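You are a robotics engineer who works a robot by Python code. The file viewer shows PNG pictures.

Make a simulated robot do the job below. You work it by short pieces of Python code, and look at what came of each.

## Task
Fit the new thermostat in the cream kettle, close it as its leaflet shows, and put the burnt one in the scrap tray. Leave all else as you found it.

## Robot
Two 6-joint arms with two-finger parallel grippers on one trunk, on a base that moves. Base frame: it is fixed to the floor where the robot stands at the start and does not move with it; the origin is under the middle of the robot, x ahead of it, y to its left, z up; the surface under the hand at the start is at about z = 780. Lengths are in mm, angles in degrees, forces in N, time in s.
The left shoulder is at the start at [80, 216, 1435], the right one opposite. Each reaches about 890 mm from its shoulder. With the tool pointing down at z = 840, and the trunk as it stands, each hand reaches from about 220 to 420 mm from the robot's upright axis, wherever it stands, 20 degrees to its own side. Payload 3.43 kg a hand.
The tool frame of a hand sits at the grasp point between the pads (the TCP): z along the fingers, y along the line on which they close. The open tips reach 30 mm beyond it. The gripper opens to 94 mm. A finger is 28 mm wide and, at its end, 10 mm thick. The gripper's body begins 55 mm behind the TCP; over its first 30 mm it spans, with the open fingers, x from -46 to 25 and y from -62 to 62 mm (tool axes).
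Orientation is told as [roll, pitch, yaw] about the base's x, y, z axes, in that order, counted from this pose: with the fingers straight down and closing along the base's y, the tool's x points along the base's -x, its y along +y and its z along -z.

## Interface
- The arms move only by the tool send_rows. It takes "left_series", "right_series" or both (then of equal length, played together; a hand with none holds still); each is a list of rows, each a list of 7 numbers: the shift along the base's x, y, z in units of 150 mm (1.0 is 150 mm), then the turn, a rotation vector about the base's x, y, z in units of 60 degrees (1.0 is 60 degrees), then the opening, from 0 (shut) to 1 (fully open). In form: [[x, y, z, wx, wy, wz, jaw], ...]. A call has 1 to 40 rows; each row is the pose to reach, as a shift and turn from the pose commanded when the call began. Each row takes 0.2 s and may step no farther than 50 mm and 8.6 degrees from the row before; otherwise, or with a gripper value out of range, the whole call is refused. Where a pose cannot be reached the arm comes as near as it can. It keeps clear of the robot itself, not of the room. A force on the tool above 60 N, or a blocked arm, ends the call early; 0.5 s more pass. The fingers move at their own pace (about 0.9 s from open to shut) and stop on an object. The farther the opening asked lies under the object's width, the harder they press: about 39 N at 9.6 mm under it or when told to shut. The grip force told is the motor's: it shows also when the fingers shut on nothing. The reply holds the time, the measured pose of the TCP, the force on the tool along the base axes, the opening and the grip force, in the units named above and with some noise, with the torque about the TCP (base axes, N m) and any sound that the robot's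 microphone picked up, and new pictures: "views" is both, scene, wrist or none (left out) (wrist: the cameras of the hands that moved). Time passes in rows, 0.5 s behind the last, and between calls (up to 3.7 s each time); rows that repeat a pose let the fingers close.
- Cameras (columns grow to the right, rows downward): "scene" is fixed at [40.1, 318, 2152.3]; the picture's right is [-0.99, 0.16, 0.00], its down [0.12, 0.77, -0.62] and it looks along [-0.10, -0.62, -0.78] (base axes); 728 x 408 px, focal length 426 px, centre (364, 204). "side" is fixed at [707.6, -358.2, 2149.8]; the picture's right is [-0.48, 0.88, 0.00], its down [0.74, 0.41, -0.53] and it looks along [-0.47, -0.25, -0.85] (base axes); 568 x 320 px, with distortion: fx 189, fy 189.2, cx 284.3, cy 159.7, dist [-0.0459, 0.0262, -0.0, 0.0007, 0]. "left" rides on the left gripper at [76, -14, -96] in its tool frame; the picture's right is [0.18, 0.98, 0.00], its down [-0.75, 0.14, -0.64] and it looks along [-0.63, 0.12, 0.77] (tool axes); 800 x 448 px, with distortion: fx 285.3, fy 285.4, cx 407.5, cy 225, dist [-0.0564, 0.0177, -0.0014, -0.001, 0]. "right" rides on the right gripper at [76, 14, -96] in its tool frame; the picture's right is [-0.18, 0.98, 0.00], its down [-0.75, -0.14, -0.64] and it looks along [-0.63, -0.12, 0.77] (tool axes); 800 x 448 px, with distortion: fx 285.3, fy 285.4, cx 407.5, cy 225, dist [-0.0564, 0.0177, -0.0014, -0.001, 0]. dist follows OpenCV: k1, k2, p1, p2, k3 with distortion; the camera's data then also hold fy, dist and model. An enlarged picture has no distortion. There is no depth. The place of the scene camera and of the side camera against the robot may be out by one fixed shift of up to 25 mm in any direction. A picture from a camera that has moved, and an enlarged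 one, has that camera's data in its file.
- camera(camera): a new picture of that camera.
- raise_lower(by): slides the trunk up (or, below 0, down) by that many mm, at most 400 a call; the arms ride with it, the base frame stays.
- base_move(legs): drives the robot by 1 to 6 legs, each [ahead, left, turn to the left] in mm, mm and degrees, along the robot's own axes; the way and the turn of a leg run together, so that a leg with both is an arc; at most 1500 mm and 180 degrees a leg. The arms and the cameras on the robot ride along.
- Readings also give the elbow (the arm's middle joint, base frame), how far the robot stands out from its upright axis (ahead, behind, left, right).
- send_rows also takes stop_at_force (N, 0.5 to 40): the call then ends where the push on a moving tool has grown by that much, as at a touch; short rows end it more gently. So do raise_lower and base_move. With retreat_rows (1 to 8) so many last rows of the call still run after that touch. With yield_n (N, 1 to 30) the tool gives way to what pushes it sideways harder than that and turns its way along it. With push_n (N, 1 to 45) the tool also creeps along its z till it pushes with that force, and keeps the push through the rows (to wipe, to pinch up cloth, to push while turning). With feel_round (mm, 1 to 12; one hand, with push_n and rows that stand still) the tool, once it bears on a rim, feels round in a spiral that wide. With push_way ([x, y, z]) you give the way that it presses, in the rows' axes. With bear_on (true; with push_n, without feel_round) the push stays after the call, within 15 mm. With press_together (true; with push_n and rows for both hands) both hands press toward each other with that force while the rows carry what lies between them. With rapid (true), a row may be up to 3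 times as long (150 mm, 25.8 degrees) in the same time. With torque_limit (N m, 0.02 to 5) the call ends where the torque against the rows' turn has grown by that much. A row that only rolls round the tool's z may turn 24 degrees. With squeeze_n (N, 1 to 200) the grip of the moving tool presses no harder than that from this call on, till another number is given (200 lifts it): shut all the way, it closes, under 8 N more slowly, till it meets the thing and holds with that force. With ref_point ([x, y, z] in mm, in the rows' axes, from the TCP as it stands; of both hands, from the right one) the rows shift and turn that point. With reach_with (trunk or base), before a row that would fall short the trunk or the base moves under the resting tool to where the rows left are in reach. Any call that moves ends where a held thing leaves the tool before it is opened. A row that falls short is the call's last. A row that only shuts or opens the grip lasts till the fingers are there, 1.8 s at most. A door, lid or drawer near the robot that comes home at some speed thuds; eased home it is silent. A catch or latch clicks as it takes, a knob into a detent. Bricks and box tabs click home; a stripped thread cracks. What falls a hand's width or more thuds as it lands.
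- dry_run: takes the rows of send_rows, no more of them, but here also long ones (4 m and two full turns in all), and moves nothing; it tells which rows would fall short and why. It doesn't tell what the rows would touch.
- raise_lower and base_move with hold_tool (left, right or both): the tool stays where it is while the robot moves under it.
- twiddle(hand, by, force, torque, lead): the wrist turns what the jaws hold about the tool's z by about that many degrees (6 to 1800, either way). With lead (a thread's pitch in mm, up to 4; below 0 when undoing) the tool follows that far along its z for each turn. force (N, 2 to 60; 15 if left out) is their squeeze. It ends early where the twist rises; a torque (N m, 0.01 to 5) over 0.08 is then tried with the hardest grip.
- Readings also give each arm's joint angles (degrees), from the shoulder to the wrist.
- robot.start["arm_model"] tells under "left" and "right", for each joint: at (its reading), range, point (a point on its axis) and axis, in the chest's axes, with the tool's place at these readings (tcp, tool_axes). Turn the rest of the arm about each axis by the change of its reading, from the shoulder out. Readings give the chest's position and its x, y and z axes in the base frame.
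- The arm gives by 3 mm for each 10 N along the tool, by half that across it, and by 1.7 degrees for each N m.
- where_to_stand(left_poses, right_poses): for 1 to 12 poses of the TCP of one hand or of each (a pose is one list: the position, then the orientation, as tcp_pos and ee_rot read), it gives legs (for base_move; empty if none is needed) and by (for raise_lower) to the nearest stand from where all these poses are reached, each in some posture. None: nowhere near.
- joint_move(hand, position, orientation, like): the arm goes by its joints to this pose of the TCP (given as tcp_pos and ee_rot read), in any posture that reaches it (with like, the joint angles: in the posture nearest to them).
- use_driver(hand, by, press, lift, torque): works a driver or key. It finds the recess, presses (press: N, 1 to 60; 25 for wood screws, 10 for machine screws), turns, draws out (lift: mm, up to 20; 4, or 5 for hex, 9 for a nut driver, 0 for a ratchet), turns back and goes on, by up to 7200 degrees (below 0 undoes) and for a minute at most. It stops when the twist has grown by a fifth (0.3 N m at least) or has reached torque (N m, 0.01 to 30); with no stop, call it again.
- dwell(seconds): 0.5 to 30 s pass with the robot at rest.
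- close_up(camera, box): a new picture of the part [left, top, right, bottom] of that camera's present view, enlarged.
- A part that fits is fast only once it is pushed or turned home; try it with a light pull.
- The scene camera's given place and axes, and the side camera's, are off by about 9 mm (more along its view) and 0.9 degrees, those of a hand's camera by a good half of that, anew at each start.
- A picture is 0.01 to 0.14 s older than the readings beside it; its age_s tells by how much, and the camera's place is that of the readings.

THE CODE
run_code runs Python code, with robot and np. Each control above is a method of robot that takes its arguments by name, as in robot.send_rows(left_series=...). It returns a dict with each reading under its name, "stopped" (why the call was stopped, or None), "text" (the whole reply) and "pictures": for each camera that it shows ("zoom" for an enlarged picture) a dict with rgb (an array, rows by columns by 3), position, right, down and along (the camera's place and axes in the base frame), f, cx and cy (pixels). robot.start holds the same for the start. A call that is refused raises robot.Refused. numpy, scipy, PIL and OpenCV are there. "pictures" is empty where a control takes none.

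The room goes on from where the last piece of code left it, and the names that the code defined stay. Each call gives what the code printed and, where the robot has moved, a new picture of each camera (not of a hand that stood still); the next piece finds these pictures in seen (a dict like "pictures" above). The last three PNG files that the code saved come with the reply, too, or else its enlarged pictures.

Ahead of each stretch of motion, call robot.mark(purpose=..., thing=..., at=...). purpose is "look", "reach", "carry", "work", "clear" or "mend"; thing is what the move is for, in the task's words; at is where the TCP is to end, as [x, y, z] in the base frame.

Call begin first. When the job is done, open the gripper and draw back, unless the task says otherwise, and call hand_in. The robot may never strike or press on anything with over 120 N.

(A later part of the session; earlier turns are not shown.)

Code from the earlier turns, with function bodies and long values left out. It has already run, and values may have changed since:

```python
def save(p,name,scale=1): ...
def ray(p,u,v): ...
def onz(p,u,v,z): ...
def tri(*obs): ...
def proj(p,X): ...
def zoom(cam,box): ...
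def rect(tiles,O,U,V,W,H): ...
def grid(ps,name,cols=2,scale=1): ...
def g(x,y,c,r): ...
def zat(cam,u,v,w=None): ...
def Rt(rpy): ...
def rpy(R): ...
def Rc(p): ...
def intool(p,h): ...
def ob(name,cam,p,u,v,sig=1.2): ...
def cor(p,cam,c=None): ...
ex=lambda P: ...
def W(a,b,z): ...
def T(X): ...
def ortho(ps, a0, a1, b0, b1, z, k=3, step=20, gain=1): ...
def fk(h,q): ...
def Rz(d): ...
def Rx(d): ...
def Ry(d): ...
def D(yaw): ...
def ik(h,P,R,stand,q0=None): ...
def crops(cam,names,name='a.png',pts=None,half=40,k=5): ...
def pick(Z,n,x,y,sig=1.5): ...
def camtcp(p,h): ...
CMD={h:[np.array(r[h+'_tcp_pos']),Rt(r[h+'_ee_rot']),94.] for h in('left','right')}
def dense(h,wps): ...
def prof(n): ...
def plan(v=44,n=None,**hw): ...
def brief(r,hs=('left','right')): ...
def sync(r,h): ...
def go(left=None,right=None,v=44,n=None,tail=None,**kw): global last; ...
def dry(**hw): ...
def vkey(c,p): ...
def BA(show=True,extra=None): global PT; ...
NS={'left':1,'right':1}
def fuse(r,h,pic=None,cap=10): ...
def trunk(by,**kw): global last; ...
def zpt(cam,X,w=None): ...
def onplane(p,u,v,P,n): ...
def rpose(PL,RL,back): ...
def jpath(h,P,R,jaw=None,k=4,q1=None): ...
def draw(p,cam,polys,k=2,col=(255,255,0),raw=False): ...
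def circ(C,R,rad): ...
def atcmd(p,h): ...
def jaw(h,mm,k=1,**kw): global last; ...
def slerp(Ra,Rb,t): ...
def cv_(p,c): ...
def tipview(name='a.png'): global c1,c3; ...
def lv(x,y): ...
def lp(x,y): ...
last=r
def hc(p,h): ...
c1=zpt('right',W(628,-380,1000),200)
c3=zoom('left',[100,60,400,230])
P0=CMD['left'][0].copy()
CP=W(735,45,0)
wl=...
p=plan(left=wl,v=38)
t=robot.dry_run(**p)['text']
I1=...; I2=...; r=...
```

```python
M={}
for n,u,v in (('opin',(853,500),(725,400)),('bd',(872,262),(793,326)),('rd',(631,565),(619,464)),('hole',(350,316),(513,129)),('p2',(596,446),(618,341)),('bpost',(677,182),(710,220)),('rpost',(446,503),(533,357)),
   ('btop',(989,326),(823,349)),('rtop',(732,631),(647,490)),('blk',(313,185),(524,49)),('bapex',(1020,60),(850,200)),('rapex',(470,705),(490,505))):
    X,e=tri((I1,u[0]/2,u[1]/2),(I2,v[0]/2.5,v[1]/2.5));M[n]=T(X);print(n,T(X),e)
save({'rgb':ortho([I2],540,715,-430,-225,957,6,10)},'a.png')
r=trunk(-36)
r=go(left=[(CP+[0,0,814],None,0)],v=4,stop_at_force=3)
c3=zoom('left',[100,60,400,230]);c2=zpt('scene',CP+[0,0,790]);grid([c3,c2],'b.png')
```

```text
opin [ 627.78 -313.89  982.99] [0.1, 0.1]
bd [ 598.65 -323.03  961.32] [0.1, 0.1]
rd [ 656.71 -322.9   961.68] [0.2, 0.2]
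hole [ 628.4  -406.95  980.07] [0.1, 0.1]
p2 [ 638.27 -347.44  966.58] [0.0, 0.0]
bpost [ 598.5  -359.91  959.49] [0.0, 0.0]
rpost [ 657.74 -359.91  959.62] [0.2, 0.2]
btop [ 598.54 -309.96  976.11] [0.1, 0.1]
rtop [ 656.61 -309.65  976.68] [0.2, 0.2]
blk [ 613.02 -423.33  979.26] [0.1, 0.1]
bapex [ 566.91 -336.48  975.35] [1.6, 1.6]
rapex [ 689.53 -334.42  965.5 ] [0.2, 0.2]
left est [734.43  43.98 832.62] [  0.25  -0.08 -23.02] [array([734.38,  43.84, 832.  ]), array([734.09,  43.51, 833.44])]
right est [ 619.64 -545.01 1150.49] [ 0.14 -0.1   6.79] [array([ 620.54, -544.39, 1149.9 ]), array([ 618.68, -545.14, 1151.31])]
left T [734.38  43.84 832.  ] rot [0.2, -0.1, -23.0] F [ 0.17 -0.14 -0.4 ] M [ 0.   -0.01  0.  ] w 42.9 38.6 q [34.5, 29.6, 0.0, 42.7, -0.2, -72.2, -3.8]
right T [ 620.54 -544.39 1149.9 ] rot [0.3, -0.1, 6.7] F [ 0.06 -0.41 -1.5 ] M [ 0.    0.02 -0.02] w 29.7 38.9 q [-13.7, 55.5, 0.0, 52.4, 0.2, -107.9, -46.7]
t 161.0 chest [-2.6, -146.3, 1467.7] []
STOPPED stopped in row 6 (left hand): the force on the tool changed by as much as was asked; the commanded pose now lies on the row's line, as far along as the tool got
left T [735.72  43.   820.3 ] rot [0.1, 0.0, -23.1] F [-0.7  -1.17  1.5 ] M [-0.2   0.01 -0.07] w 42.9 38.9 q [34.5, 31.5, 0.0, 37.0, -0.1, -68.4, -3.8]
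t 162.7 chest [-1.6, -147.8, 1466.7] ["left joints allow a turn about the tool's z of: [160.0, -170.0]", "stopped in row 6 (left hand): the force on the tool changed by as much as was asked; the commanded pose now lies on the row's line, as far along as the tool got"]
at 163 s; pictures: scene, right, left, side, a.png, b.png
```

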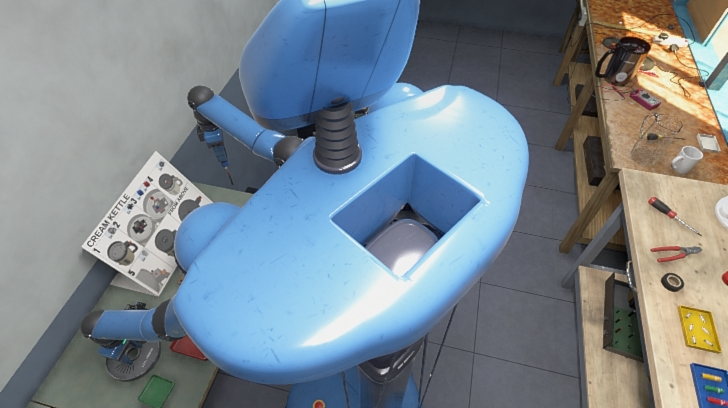

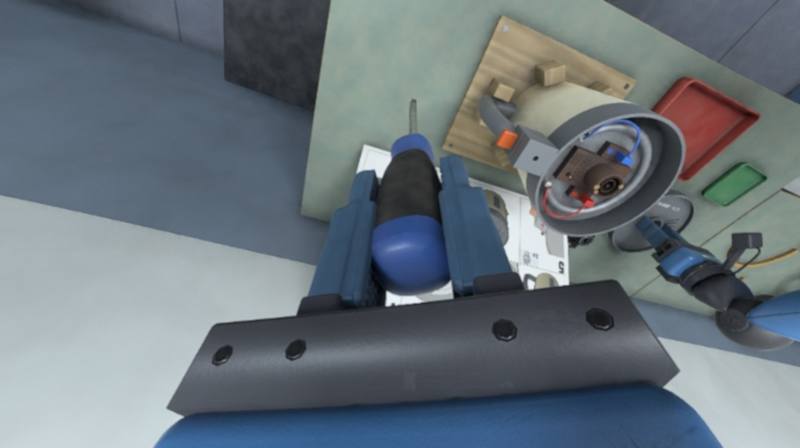

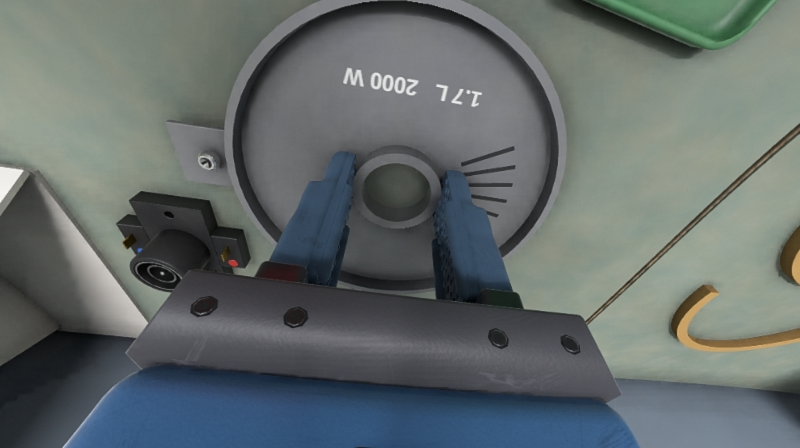

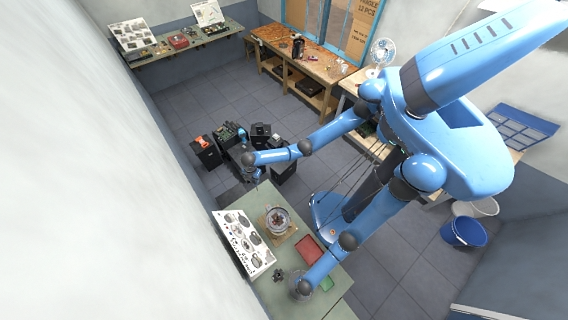

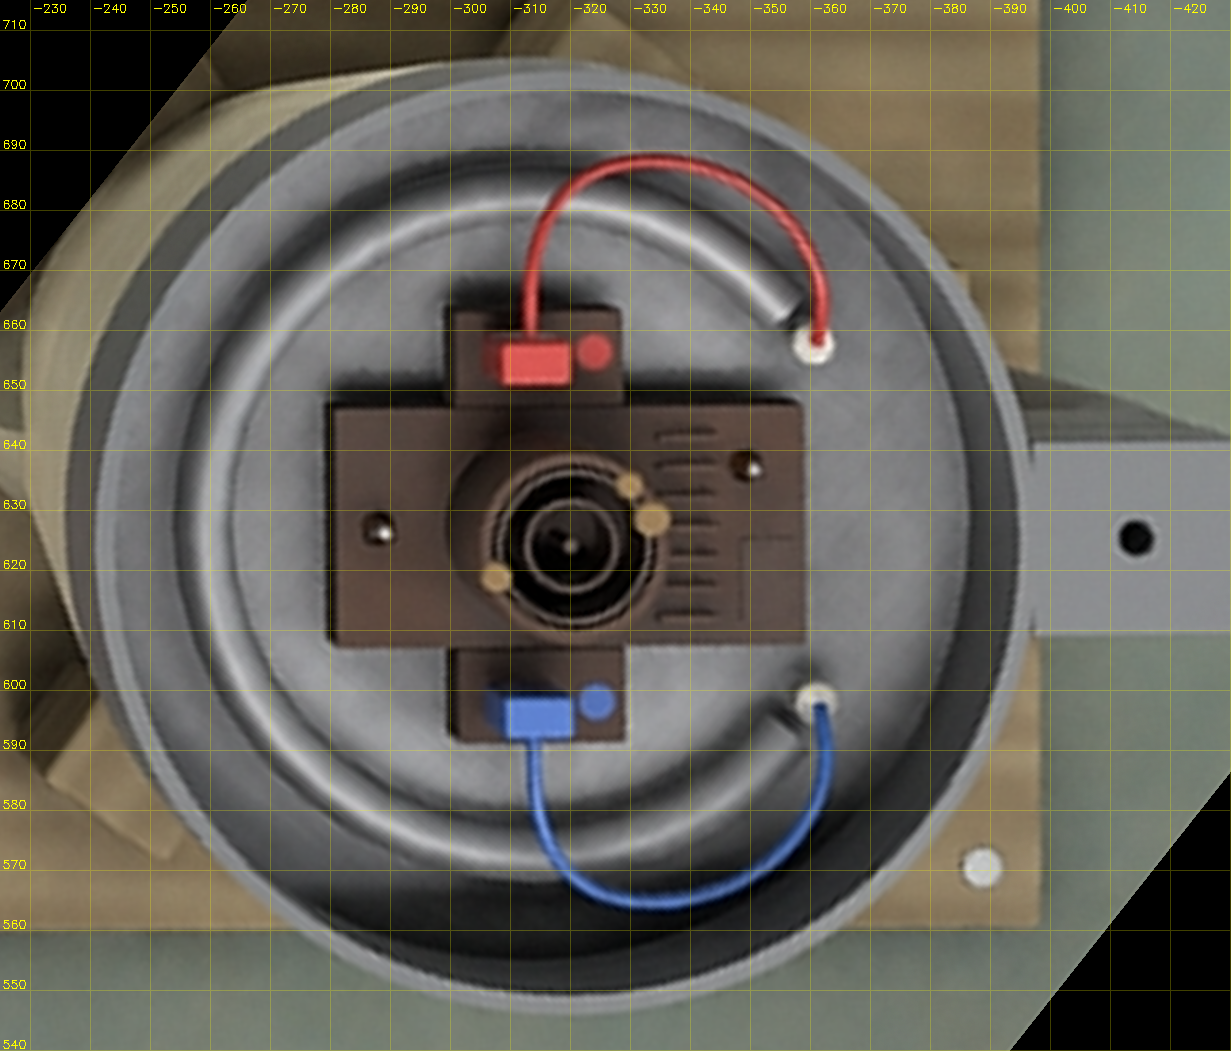

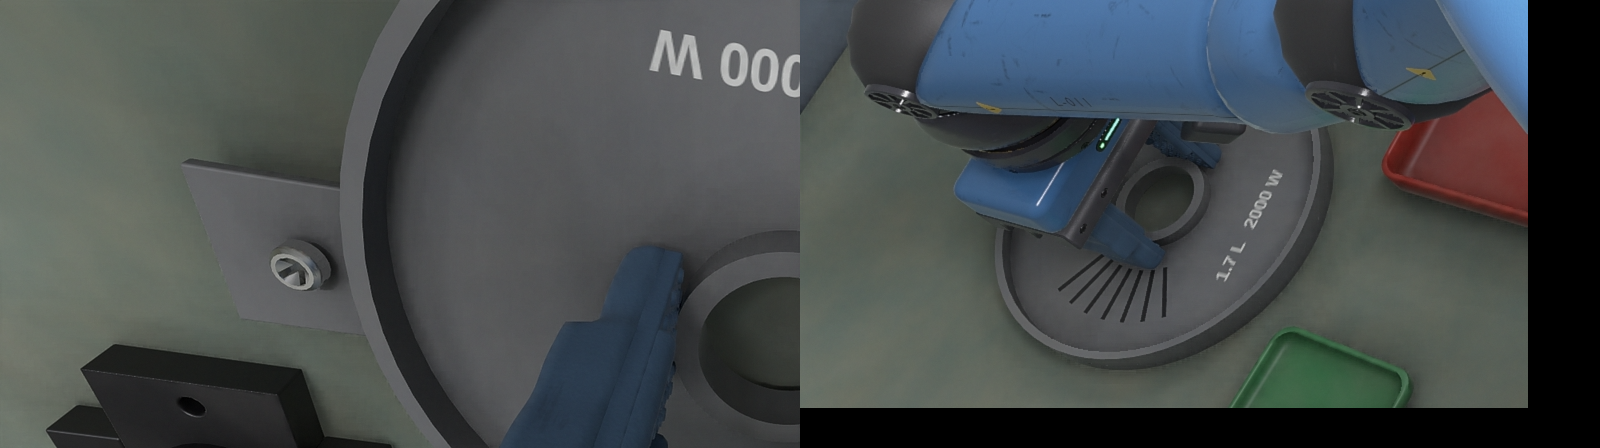

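```python
NS['left']=1;fuse(r,'left',c3)
COV2=dict(P=CMD['left'][0].copy(),R=CMD['left'][1].copy(),l=zoom('left',[100,100,700,330]))
robot.mark(purpose='clear',thing='kettle cover',at=(COV2['P']+[0,0,40]).tolist())
r=jaw('left',56)
wl=[(COV2['P']+[0,0,35],None,56),(W(715,-40,970),D(0),40),(W(665,-190,1042),D(0),24),(W(592,-310,1026),D(0),22)]
p=plan(left=wl);t=robot.dry_run(**p)['text'];print(len(p['left_series']),t)
if t.startswith('every'):
    robot.mark(purpose='reach',thing='blue plug',at=W(592,-310,998).tolist())
    r=go(left=wl);fuse(r,'left',robot.camera(camera='left')['pictures']['left']);fuse(r,'right',robot.camera(camera='right')['pictures']['right'])
    J1=hc(zpt('right',W(615,-315,970),170),'right');J2=hc(zpt('left',W(615,-315,965),330),'left')
    save(J1,'a.png',2);save(J2,'b.png',2);save(zpt('side',CP+[0,0,790]),'c.png',2)
```

```text
left est [734.86  43.14 820.52] [  0.14  -0.   -23.05] [array([735.72,  43.  , 820.3 ]), array([733.14,  43.43, 820.96])]
left T [735.77  43.13 820.3 ] rot [0.1, 0.0, -23.1] F [ 0.73 -0.45 -0.6 ] M [ 0.02  0.02 -0.03] w 55.9 0.1 q [34.5, 31.8, 0.0, 36.2, -0.1, -68.1, -3.9]
t 163.8 chest [-2.9, -146.7, 1467.7] ['left_mean force: [-0.05, -0.03, -0.12]', 'right_mean force: [0.22, 0.06, -1.24]', "left joints allow a turn about the tool's z of: [160.0, -170.0]"]
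14 every row is in reach
left T [ 593.08 -309.75 1026.4 ] rot [-0.2, -0.1, -23.0] F [ 0.54  0.01 -0.2 ] M [ 0.04 -0.02 -0.02] w 21.9 0.0 q [-10.9, 22.3, 0.0, 90.0, 0.2, -112.1, 41.7]
t 167.0 chest [-2.9, -146.7, 1467.7] ["left joints allow a turn about the tool's z of: [210.0, -130.0]"]
left est [ 592.35 -309.93 1026.34] [ -0.09  -0.03 -23.04] [array([ 593.08, -309.75, 1026.4 ]), array([ 592.66, -309.88, 1027.3 ])]
right est [ 619.52 -545.34 1150.1 ] [ 0.18 -0.09  6.81] [array([ 619.88, -545.65, 1149.1 ]), array([ 618.83, -546.  , 1149.93])]
at 167 s; pictures: scene, left, side, a.png, b.png, c.png
```

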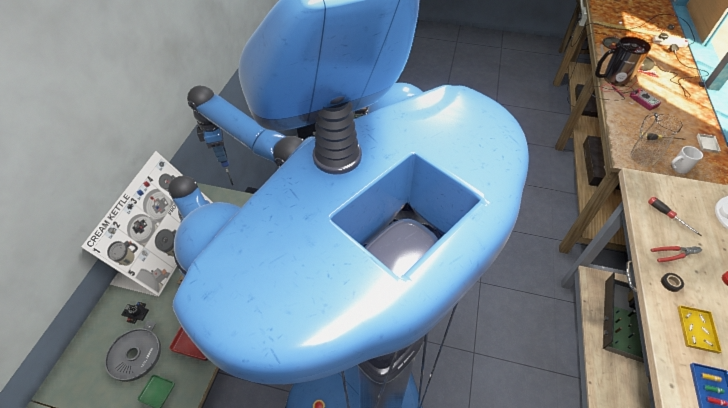

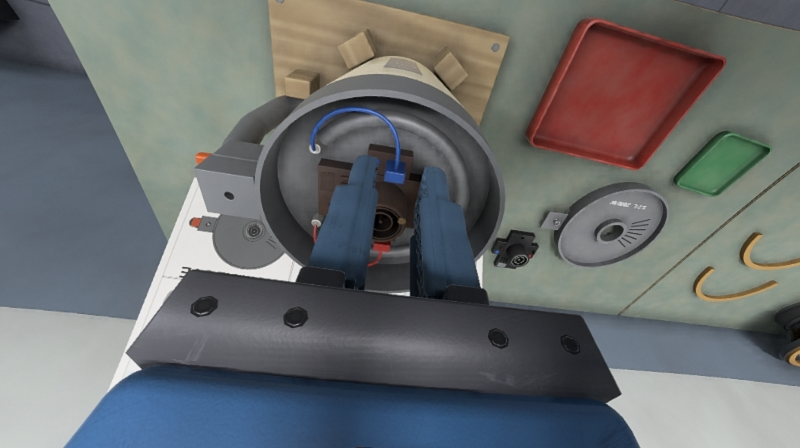

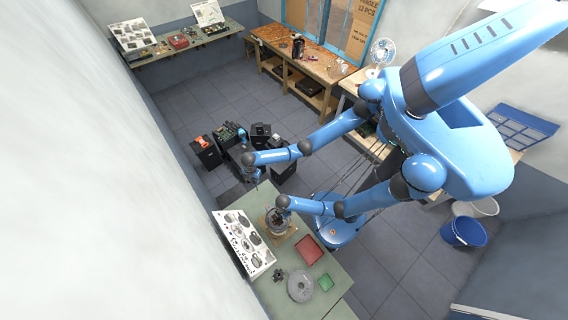

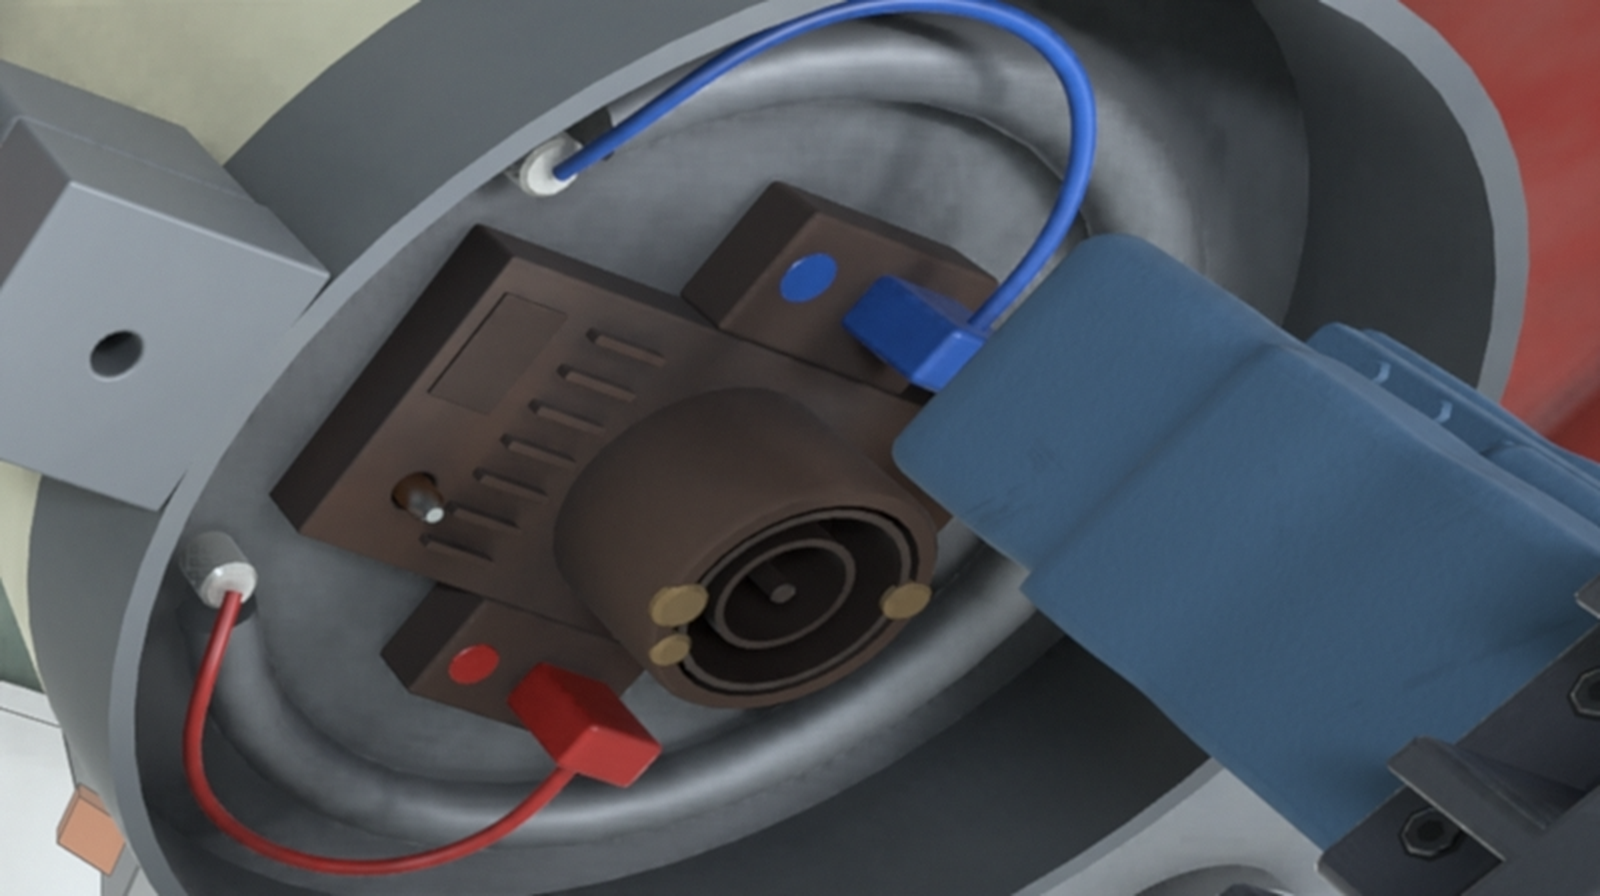

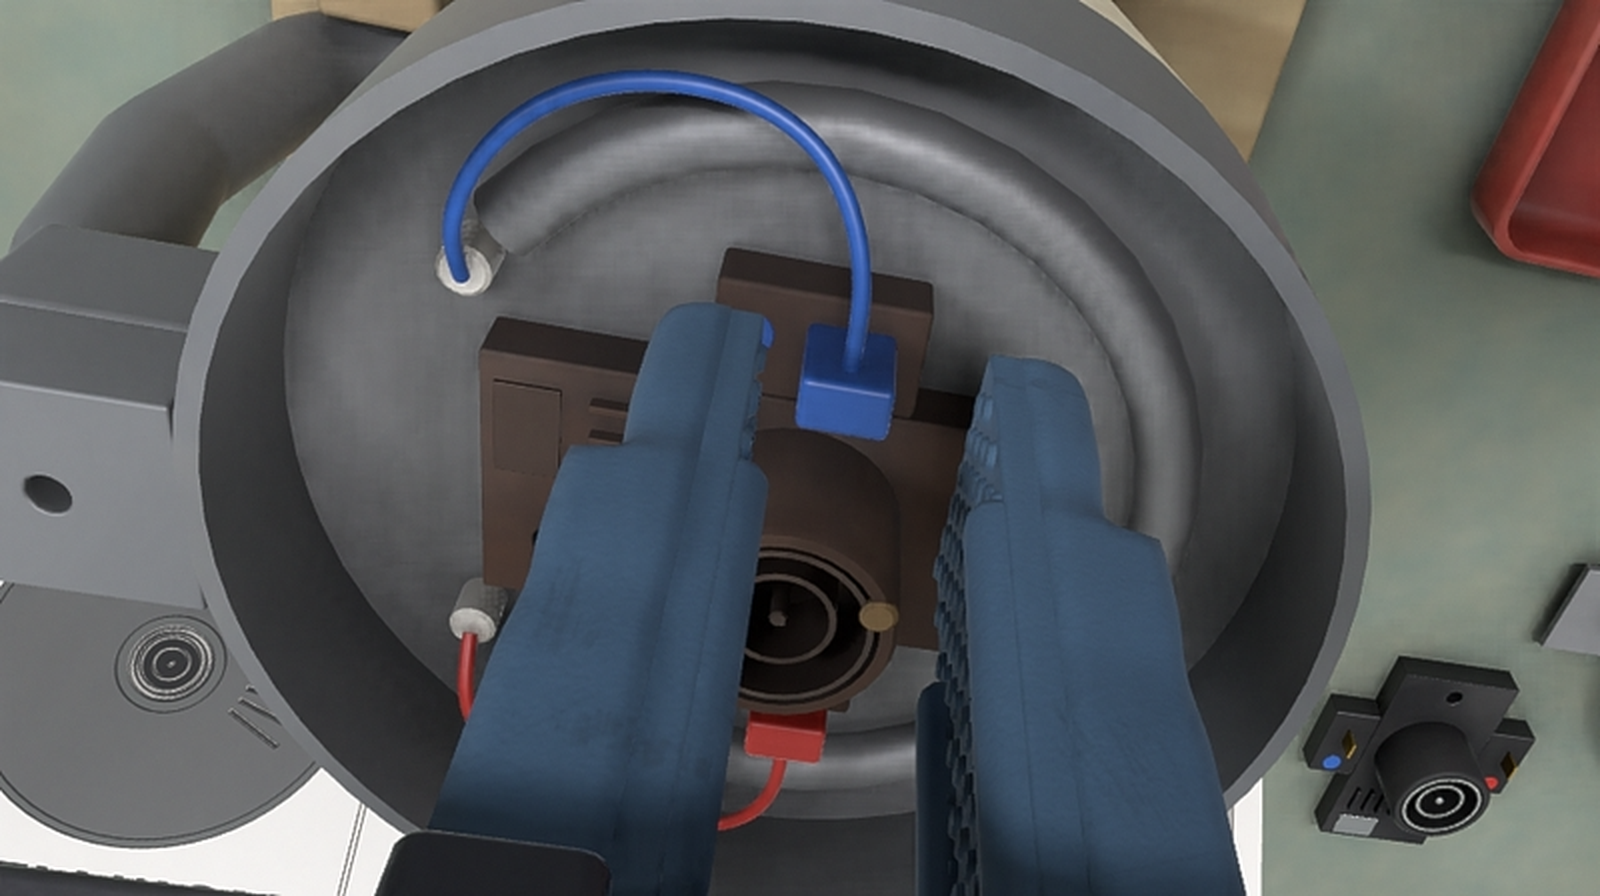

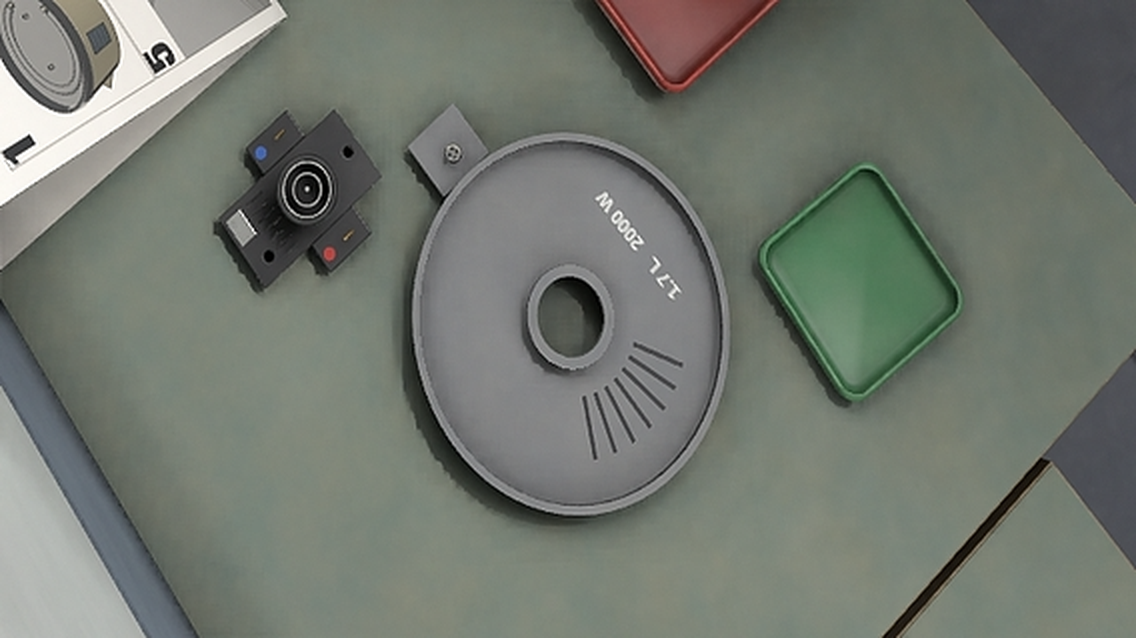

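```python
def st2(A,Bq,L,k=2):
    o={}
    for n,u,v in L:
        X,e=tri((A,u[0]/k,u[1]/k),(Bq,v[0]/k,v[1]/k));o[n]=T(X);print(n,T(X),e)
    return o
m=st2(J1,J2,(('ptop',(957,330),(803,383)),('ptop2',(908,380),(797,428)),('pbase',(886,277),(810,324)),('wtop',(808,207),(720,277)),('wbot',(775,181),(729,248)),('ctop',(512,256),(480,349)),('cbot',(476,225),(497,317)),('opin',(783,593),(778,619)),('hole',(117,355),(48,494)),('bpost',(550,167),(463,271)),('blob',(907,601),(877,617))))
for uv in ((803,383),(894,393),(887,440),(797,428)): print(T(onz(J2,uv[0]/2,uv[1]/2,m['ptop'][2])))
C0=W(m['opin'][0],m['opin'][1],0);E=np.eye(3);zf=m['wbot'][2]
pol=[circ(C0+[0,0,zf],E,72.5),circ(C0+[0,0,zf],E,49),circ(C0+[0,0,zf+6],E,53.5),circ(C0+[0,0,zf+3],E,58),circ(C0+[0,0,981],E,72.5)]
save({'rgb':draw(J2,'left',pol,2,raw=True)},'a.png');save({'rgb':draw(J1,'right',pol,2,raw=True)},'b.png')
```

```text
ptop [ 595.27 -316.71  979.3 ] [0.0, 0.0]
ptop2 [ 602.02 -316.51  978.72] [0.1, 0.1]
pbase [ 595.05 -316.71  965.29] [0.3, 0.3]
wtop [ 592.13 -328.89  961.89] [0.1, 0.1]
wbot [ 591.89 -328.57  954.16] [0.1, 0.1]
ctop [ 607.94 -358.53  962.99] [0.2, 0.2]
cbot [ 608.05 -358.47  953.86] [0.3, 0.3]
opin [ 627.3  -315.01  985.35] [0.3, 0.3]
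hole [ 627.97 -407.17  981.79] [0.4, 0.4]
bpost [ 597.93 -360.89  961.57] [0.1, 0.1]
blob [ 622.57 -302.64  987.75] [0.3, 0.3]
[ 595.3 -316.7  979.3]
[ 594.55 -305.82  979.3 ]
[ 601.15 -305.46  979.3 ]
[ 601.59 -316.55  979.3 ]
at 167 s; pictures: a.png, b.png
```

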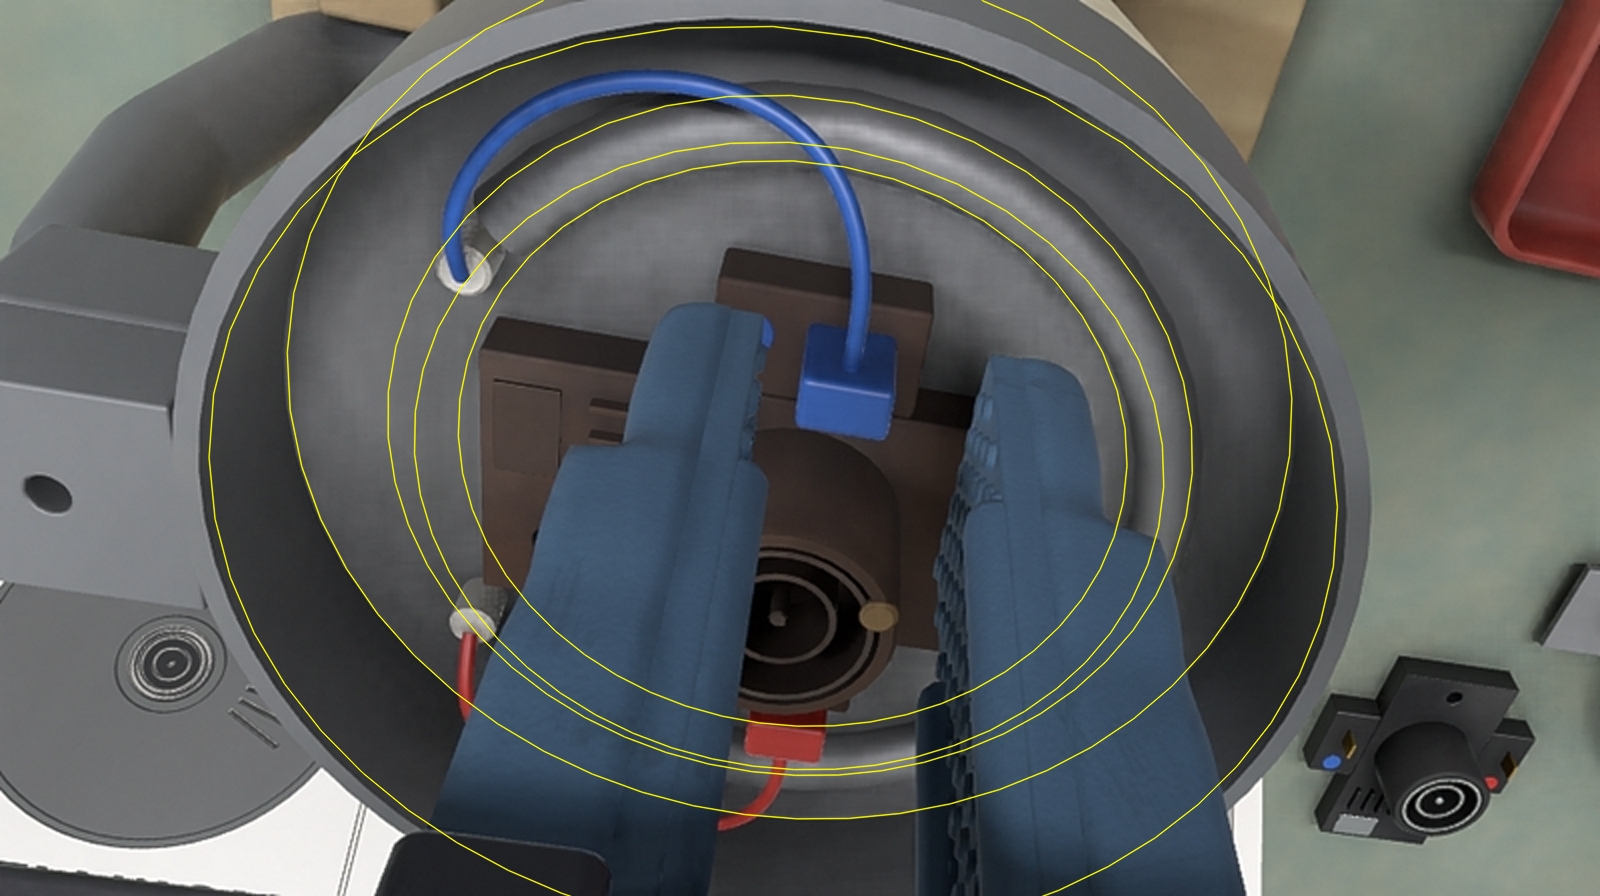

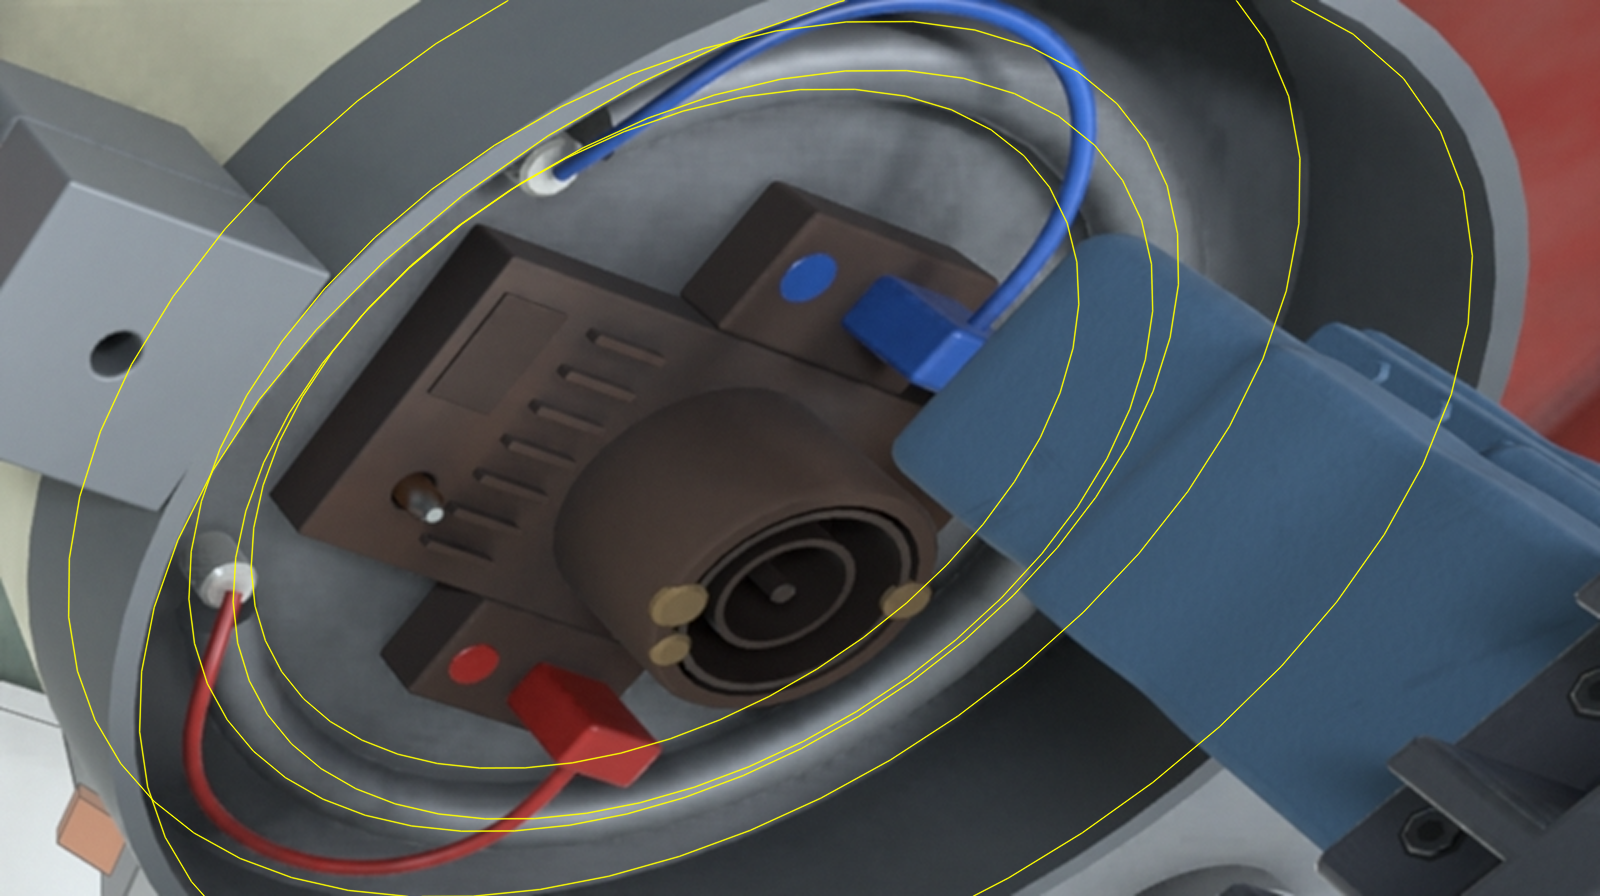

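```python
def look(X,wr=140,wl=260,name=('a.png','b.png')):
    global J1,J2
    J1=zpt('right',X,wr);J2=zpt('left',X,wl);fuse(last,'left',J2);fuse(last,'right',J1,cap=40)
    J1=hc(J1,'right');J2=hc(J2,'left');save(J1,name[0],2);save(J2,name[1],2)
PB=W(591.5,-311.2,1002)
r=go(left=[(PB,D(0.3),22)],v=14,tail=[0,0],squeeze_n=30)
look(W(600,-315,970));BL0=dict(P=CMD['left'][0].copy(),R=CMD['left'][1].copy(),r=J1,l=J2)
assert 8<r['left_width']<12.5
robot.mark(purpose='work',thing='blue plug',at=(PB+[0,0,14]).tolist())
r=go(left=[(CMD['left'][0]+[0,0,14],None,0)],v=4,stop_at_force=22,tail=[None,None])
look(W(600,-315,970));grid([BL0['r'],BL0['l']],'c.png')
```

```text
left T [ 590.61 -310.58 1002.9 ] rot [-0.2, 0.3, -23.0] F [-1.38  0.17  0.8 ] M [-0.03  0.01 -0.03] w 10.7 28.4 q [-11.0, 21.4, 0.0, 86.9, 0.3, -108.3, 41.8]
t 169.2 chest [-3.4, -146.4, 1467.7] ['left_mean force: [-0.65, 0.28, 0.36]', 'right_mean force: [-0.34, -0.15, -1.04]', "left joints allow a turn about the tool's z of: [210.0, -130.0]"]
left est [ 591.04 -310.97 1002.23] [ -0.05   0.07 -22.86] [array([ 590.61, -310.58, 1002.9 ]), array([ 589.15, -310.22, 1002.68])]
right est [ 619.34 -545.49 1149.99] [ 0.2  -0.09  6.82] [array([ 619.47, -545.71, 1149.3 ]), array([ 618.33, -546.02, 1150.15])]
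left T [ 591.2  -309.68 1016.4 ] rot [-0.2, 0.3, -23.0] F [ 0.08 -0.18 -0.1 ] M [-0.02 -0.02  0.01] w 10.7 28.2 q [-11.0, 21.8, 0.0, 88.8, 0.3, -110.6, 41.8]
t 170.9 chest [-3.1, -146.8, 1467.7] ['left_mean force: [-0.03, 0.2, -0.43]', 'right_mean force: [-0.17, 0.1, -1.19]', "left joints allow a turn about the tool's z of: [210.0, -130.0]", 'heard: pop']
left est [ 590.86 -310.63 1016.26] [ -0.06   0.11 -22.89] [array([ 591.2 , -309.68, 1016.4 ]), array([ 589.3 , -309.23, 1016.35])]
right est [ 619.3  -545.62 1149.89] [ 0.21 -0.09  6.83] [array([ 619.68, -545.95, 1149.1 ]), array([ 618.6 , -546.21, 1149.93])]
at 171 s; pictures: scene, left, side, a.png, b.png, c.png
```

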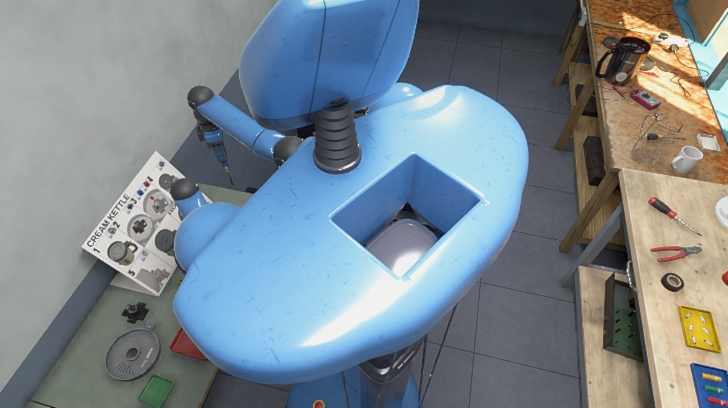

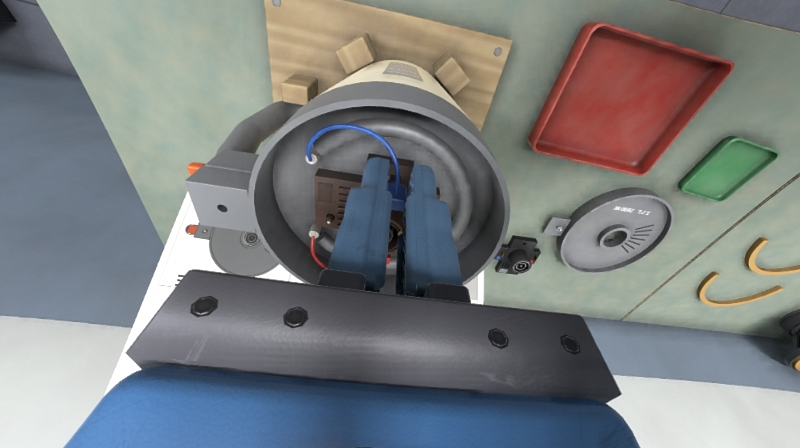

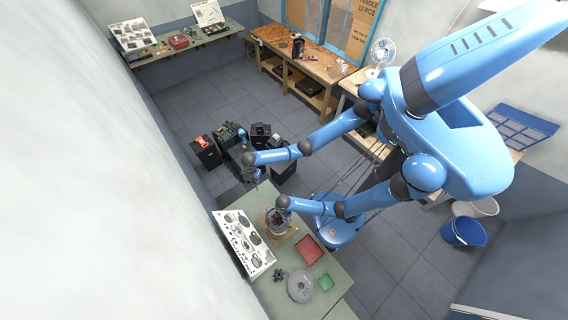

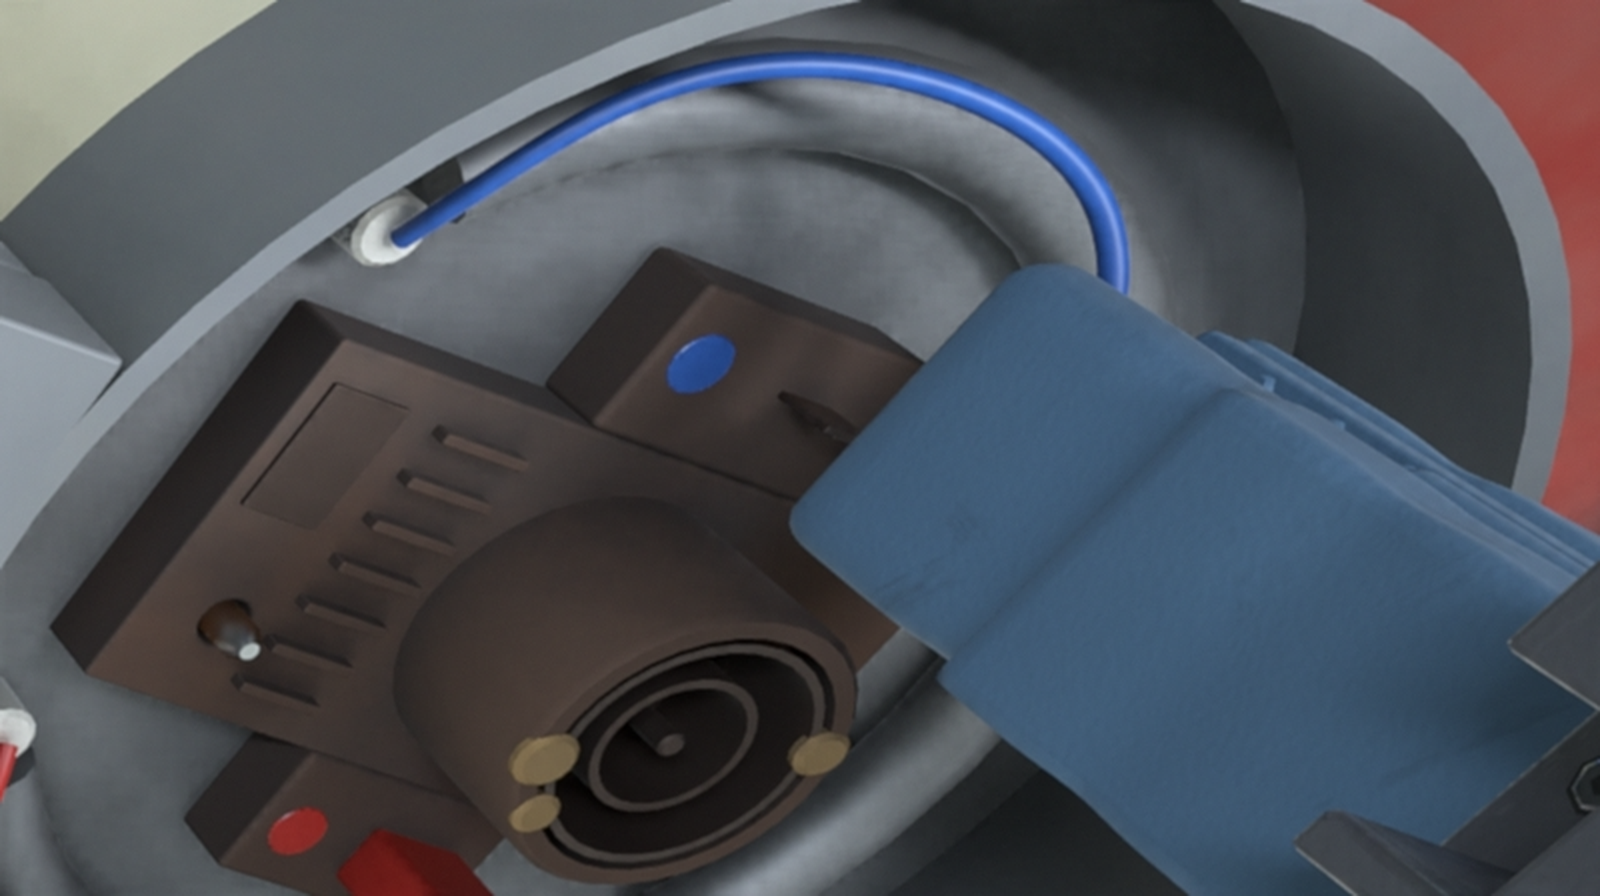

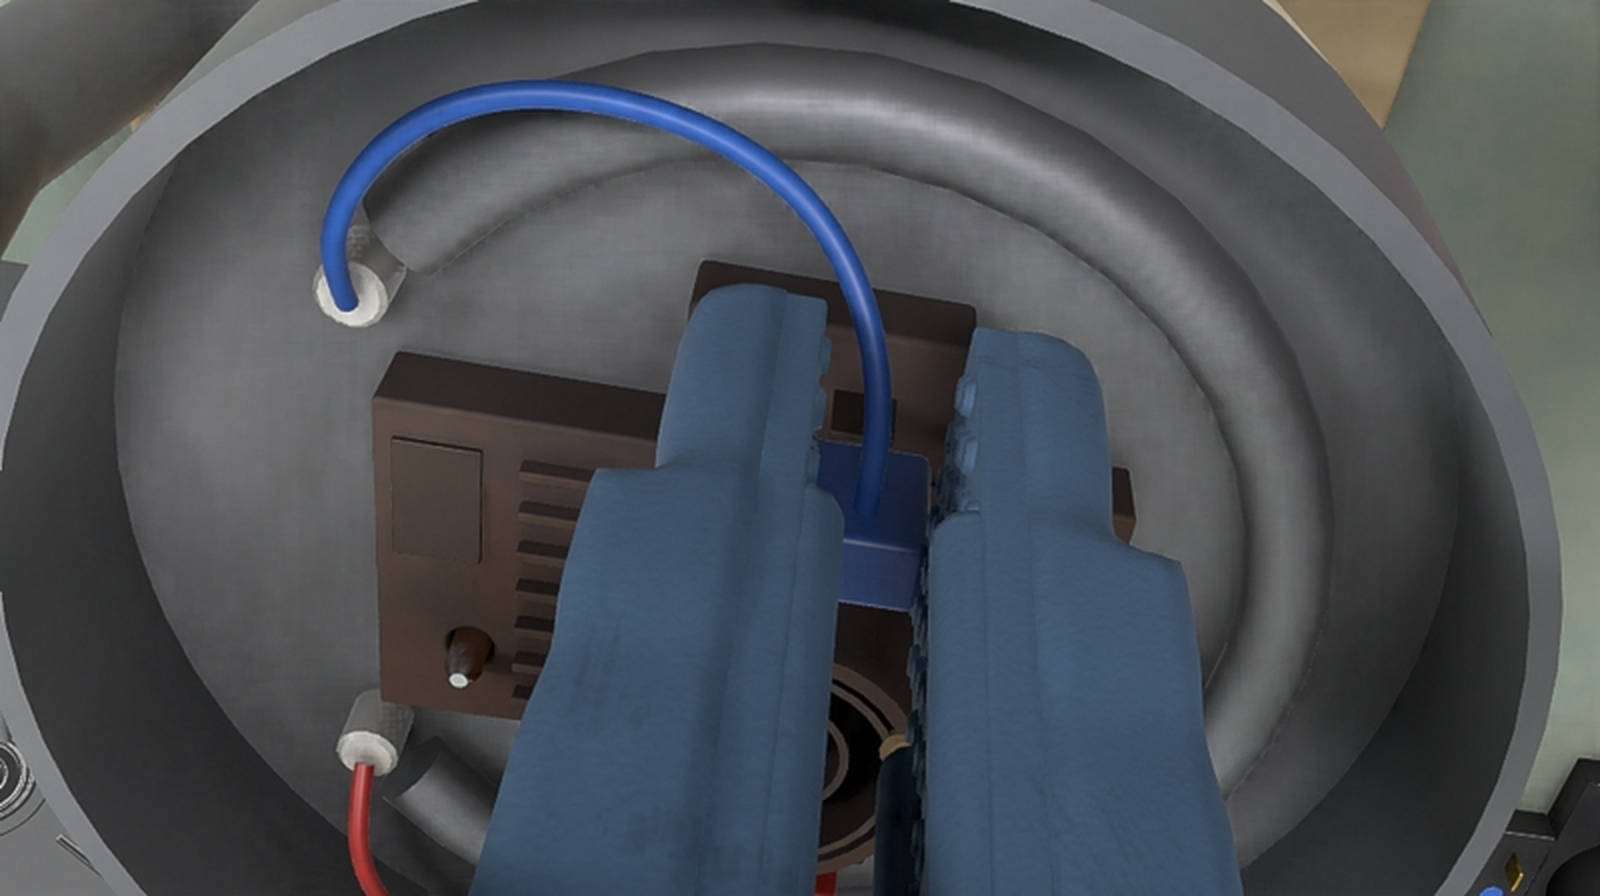

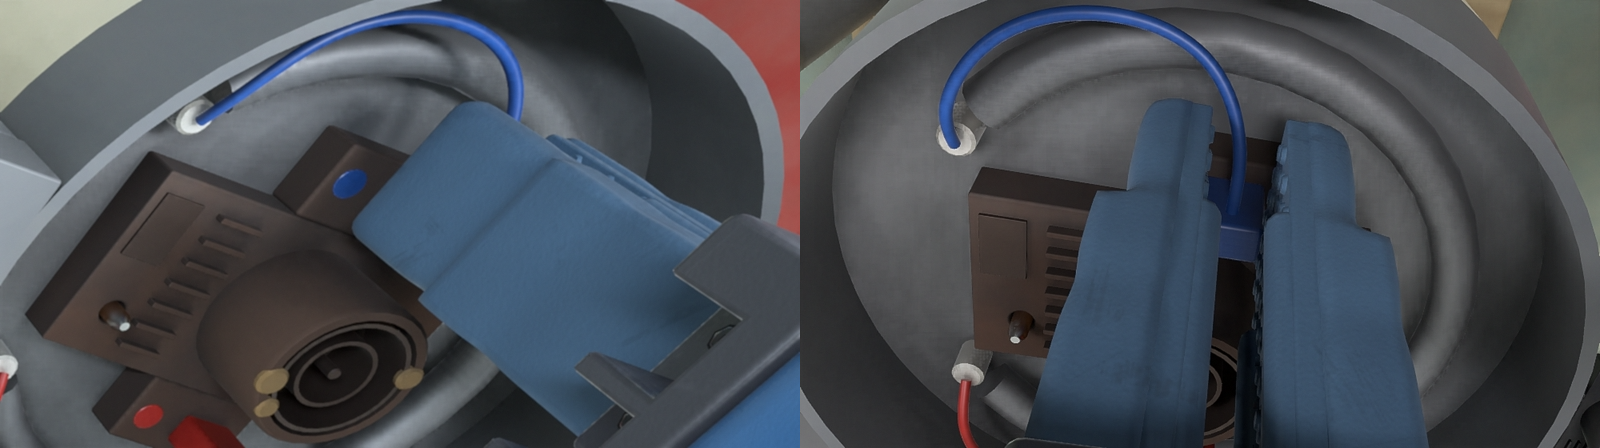

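```python
P0=CMD['left'][0].copy();PK=BL0['P']+W(-14,-1.5,-11)
robot.mark(purpose='carry',thing='blue plug',at=PK.tolist())
r=go(left=[(P0+W(-11,-1,-1),None,0),(PK+[0,0,16],None,0),(PK+[0,0,4],None,0)],v=10)
fuse(r,'left');PKc=CMD['left'][0].copy()
r=go(left=[(PKc+[0,0,-6],None,0)],v=1.2,stop_at_force=2.5)
NS['left']=2
look(W(595,-315,965))
```

```text
left T [ 577.15 -310.89  995.9 ] rot [-0.2, 0.1, -22.9] F [ 0.47 -0.34 -0.1 ] M [ 0.   -0.03 -0.03] w 10.7 28.3 q [-12.3, 19.6, 0.0, 88.3, 0.3, -108.0, 43.1]
t 172.6 chest [-3.1, -146.7, 1467.7] ["left joints allow a turn about the tool's z of: [210.0, -120.0]"]
left est [ 577.05 -312.31  995.29] [ -0.08   0.11 -22.89] [array([ 577.15, -310.89,  995.9 ])]
STOPPED stopped in row 7 (left hand): the force on the tool changed by as much as was asked; the commanded pose now lies on the row's line, as far along as the tool got
left T [ 579.04 -312.26  991.6 ] rot [-0.2, 0.1, -22.9] F [-0.2 -0.3  1.4] M [0.01 0.   0.03] w 10.7 28.0 q [-12.3, 19.6, 0.0, 87.6, 0.3, -107.3, 43.1]
t 174.4 chest [-3.2, -146.6, 1467.7] ["left joints allow a turn about the tool's z of: [210.0, -120.0]", "stopped in row 7 (left hand): the force on the tool changed by as much as was asked; the commanded pose now lies on the row's line, as far along as the tool got"]
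left est [ 578.66 -312.17  991.65] [ -0.18   0.13 -22.89] [array([ 579.04, -312.26,  991.6 ]), array([ 577.55, -311.9 ,  991.8 ])]
right est [ 619.25 -545.67 1149.84] [ 0.21 -0.09  6.83] [array([ 619.6 , -545.77, 1149.2 ]), array([ 618.44, -546.07, 1150.04])]
at 174 s; pictures: scene, left, side, a.png, b.png
```

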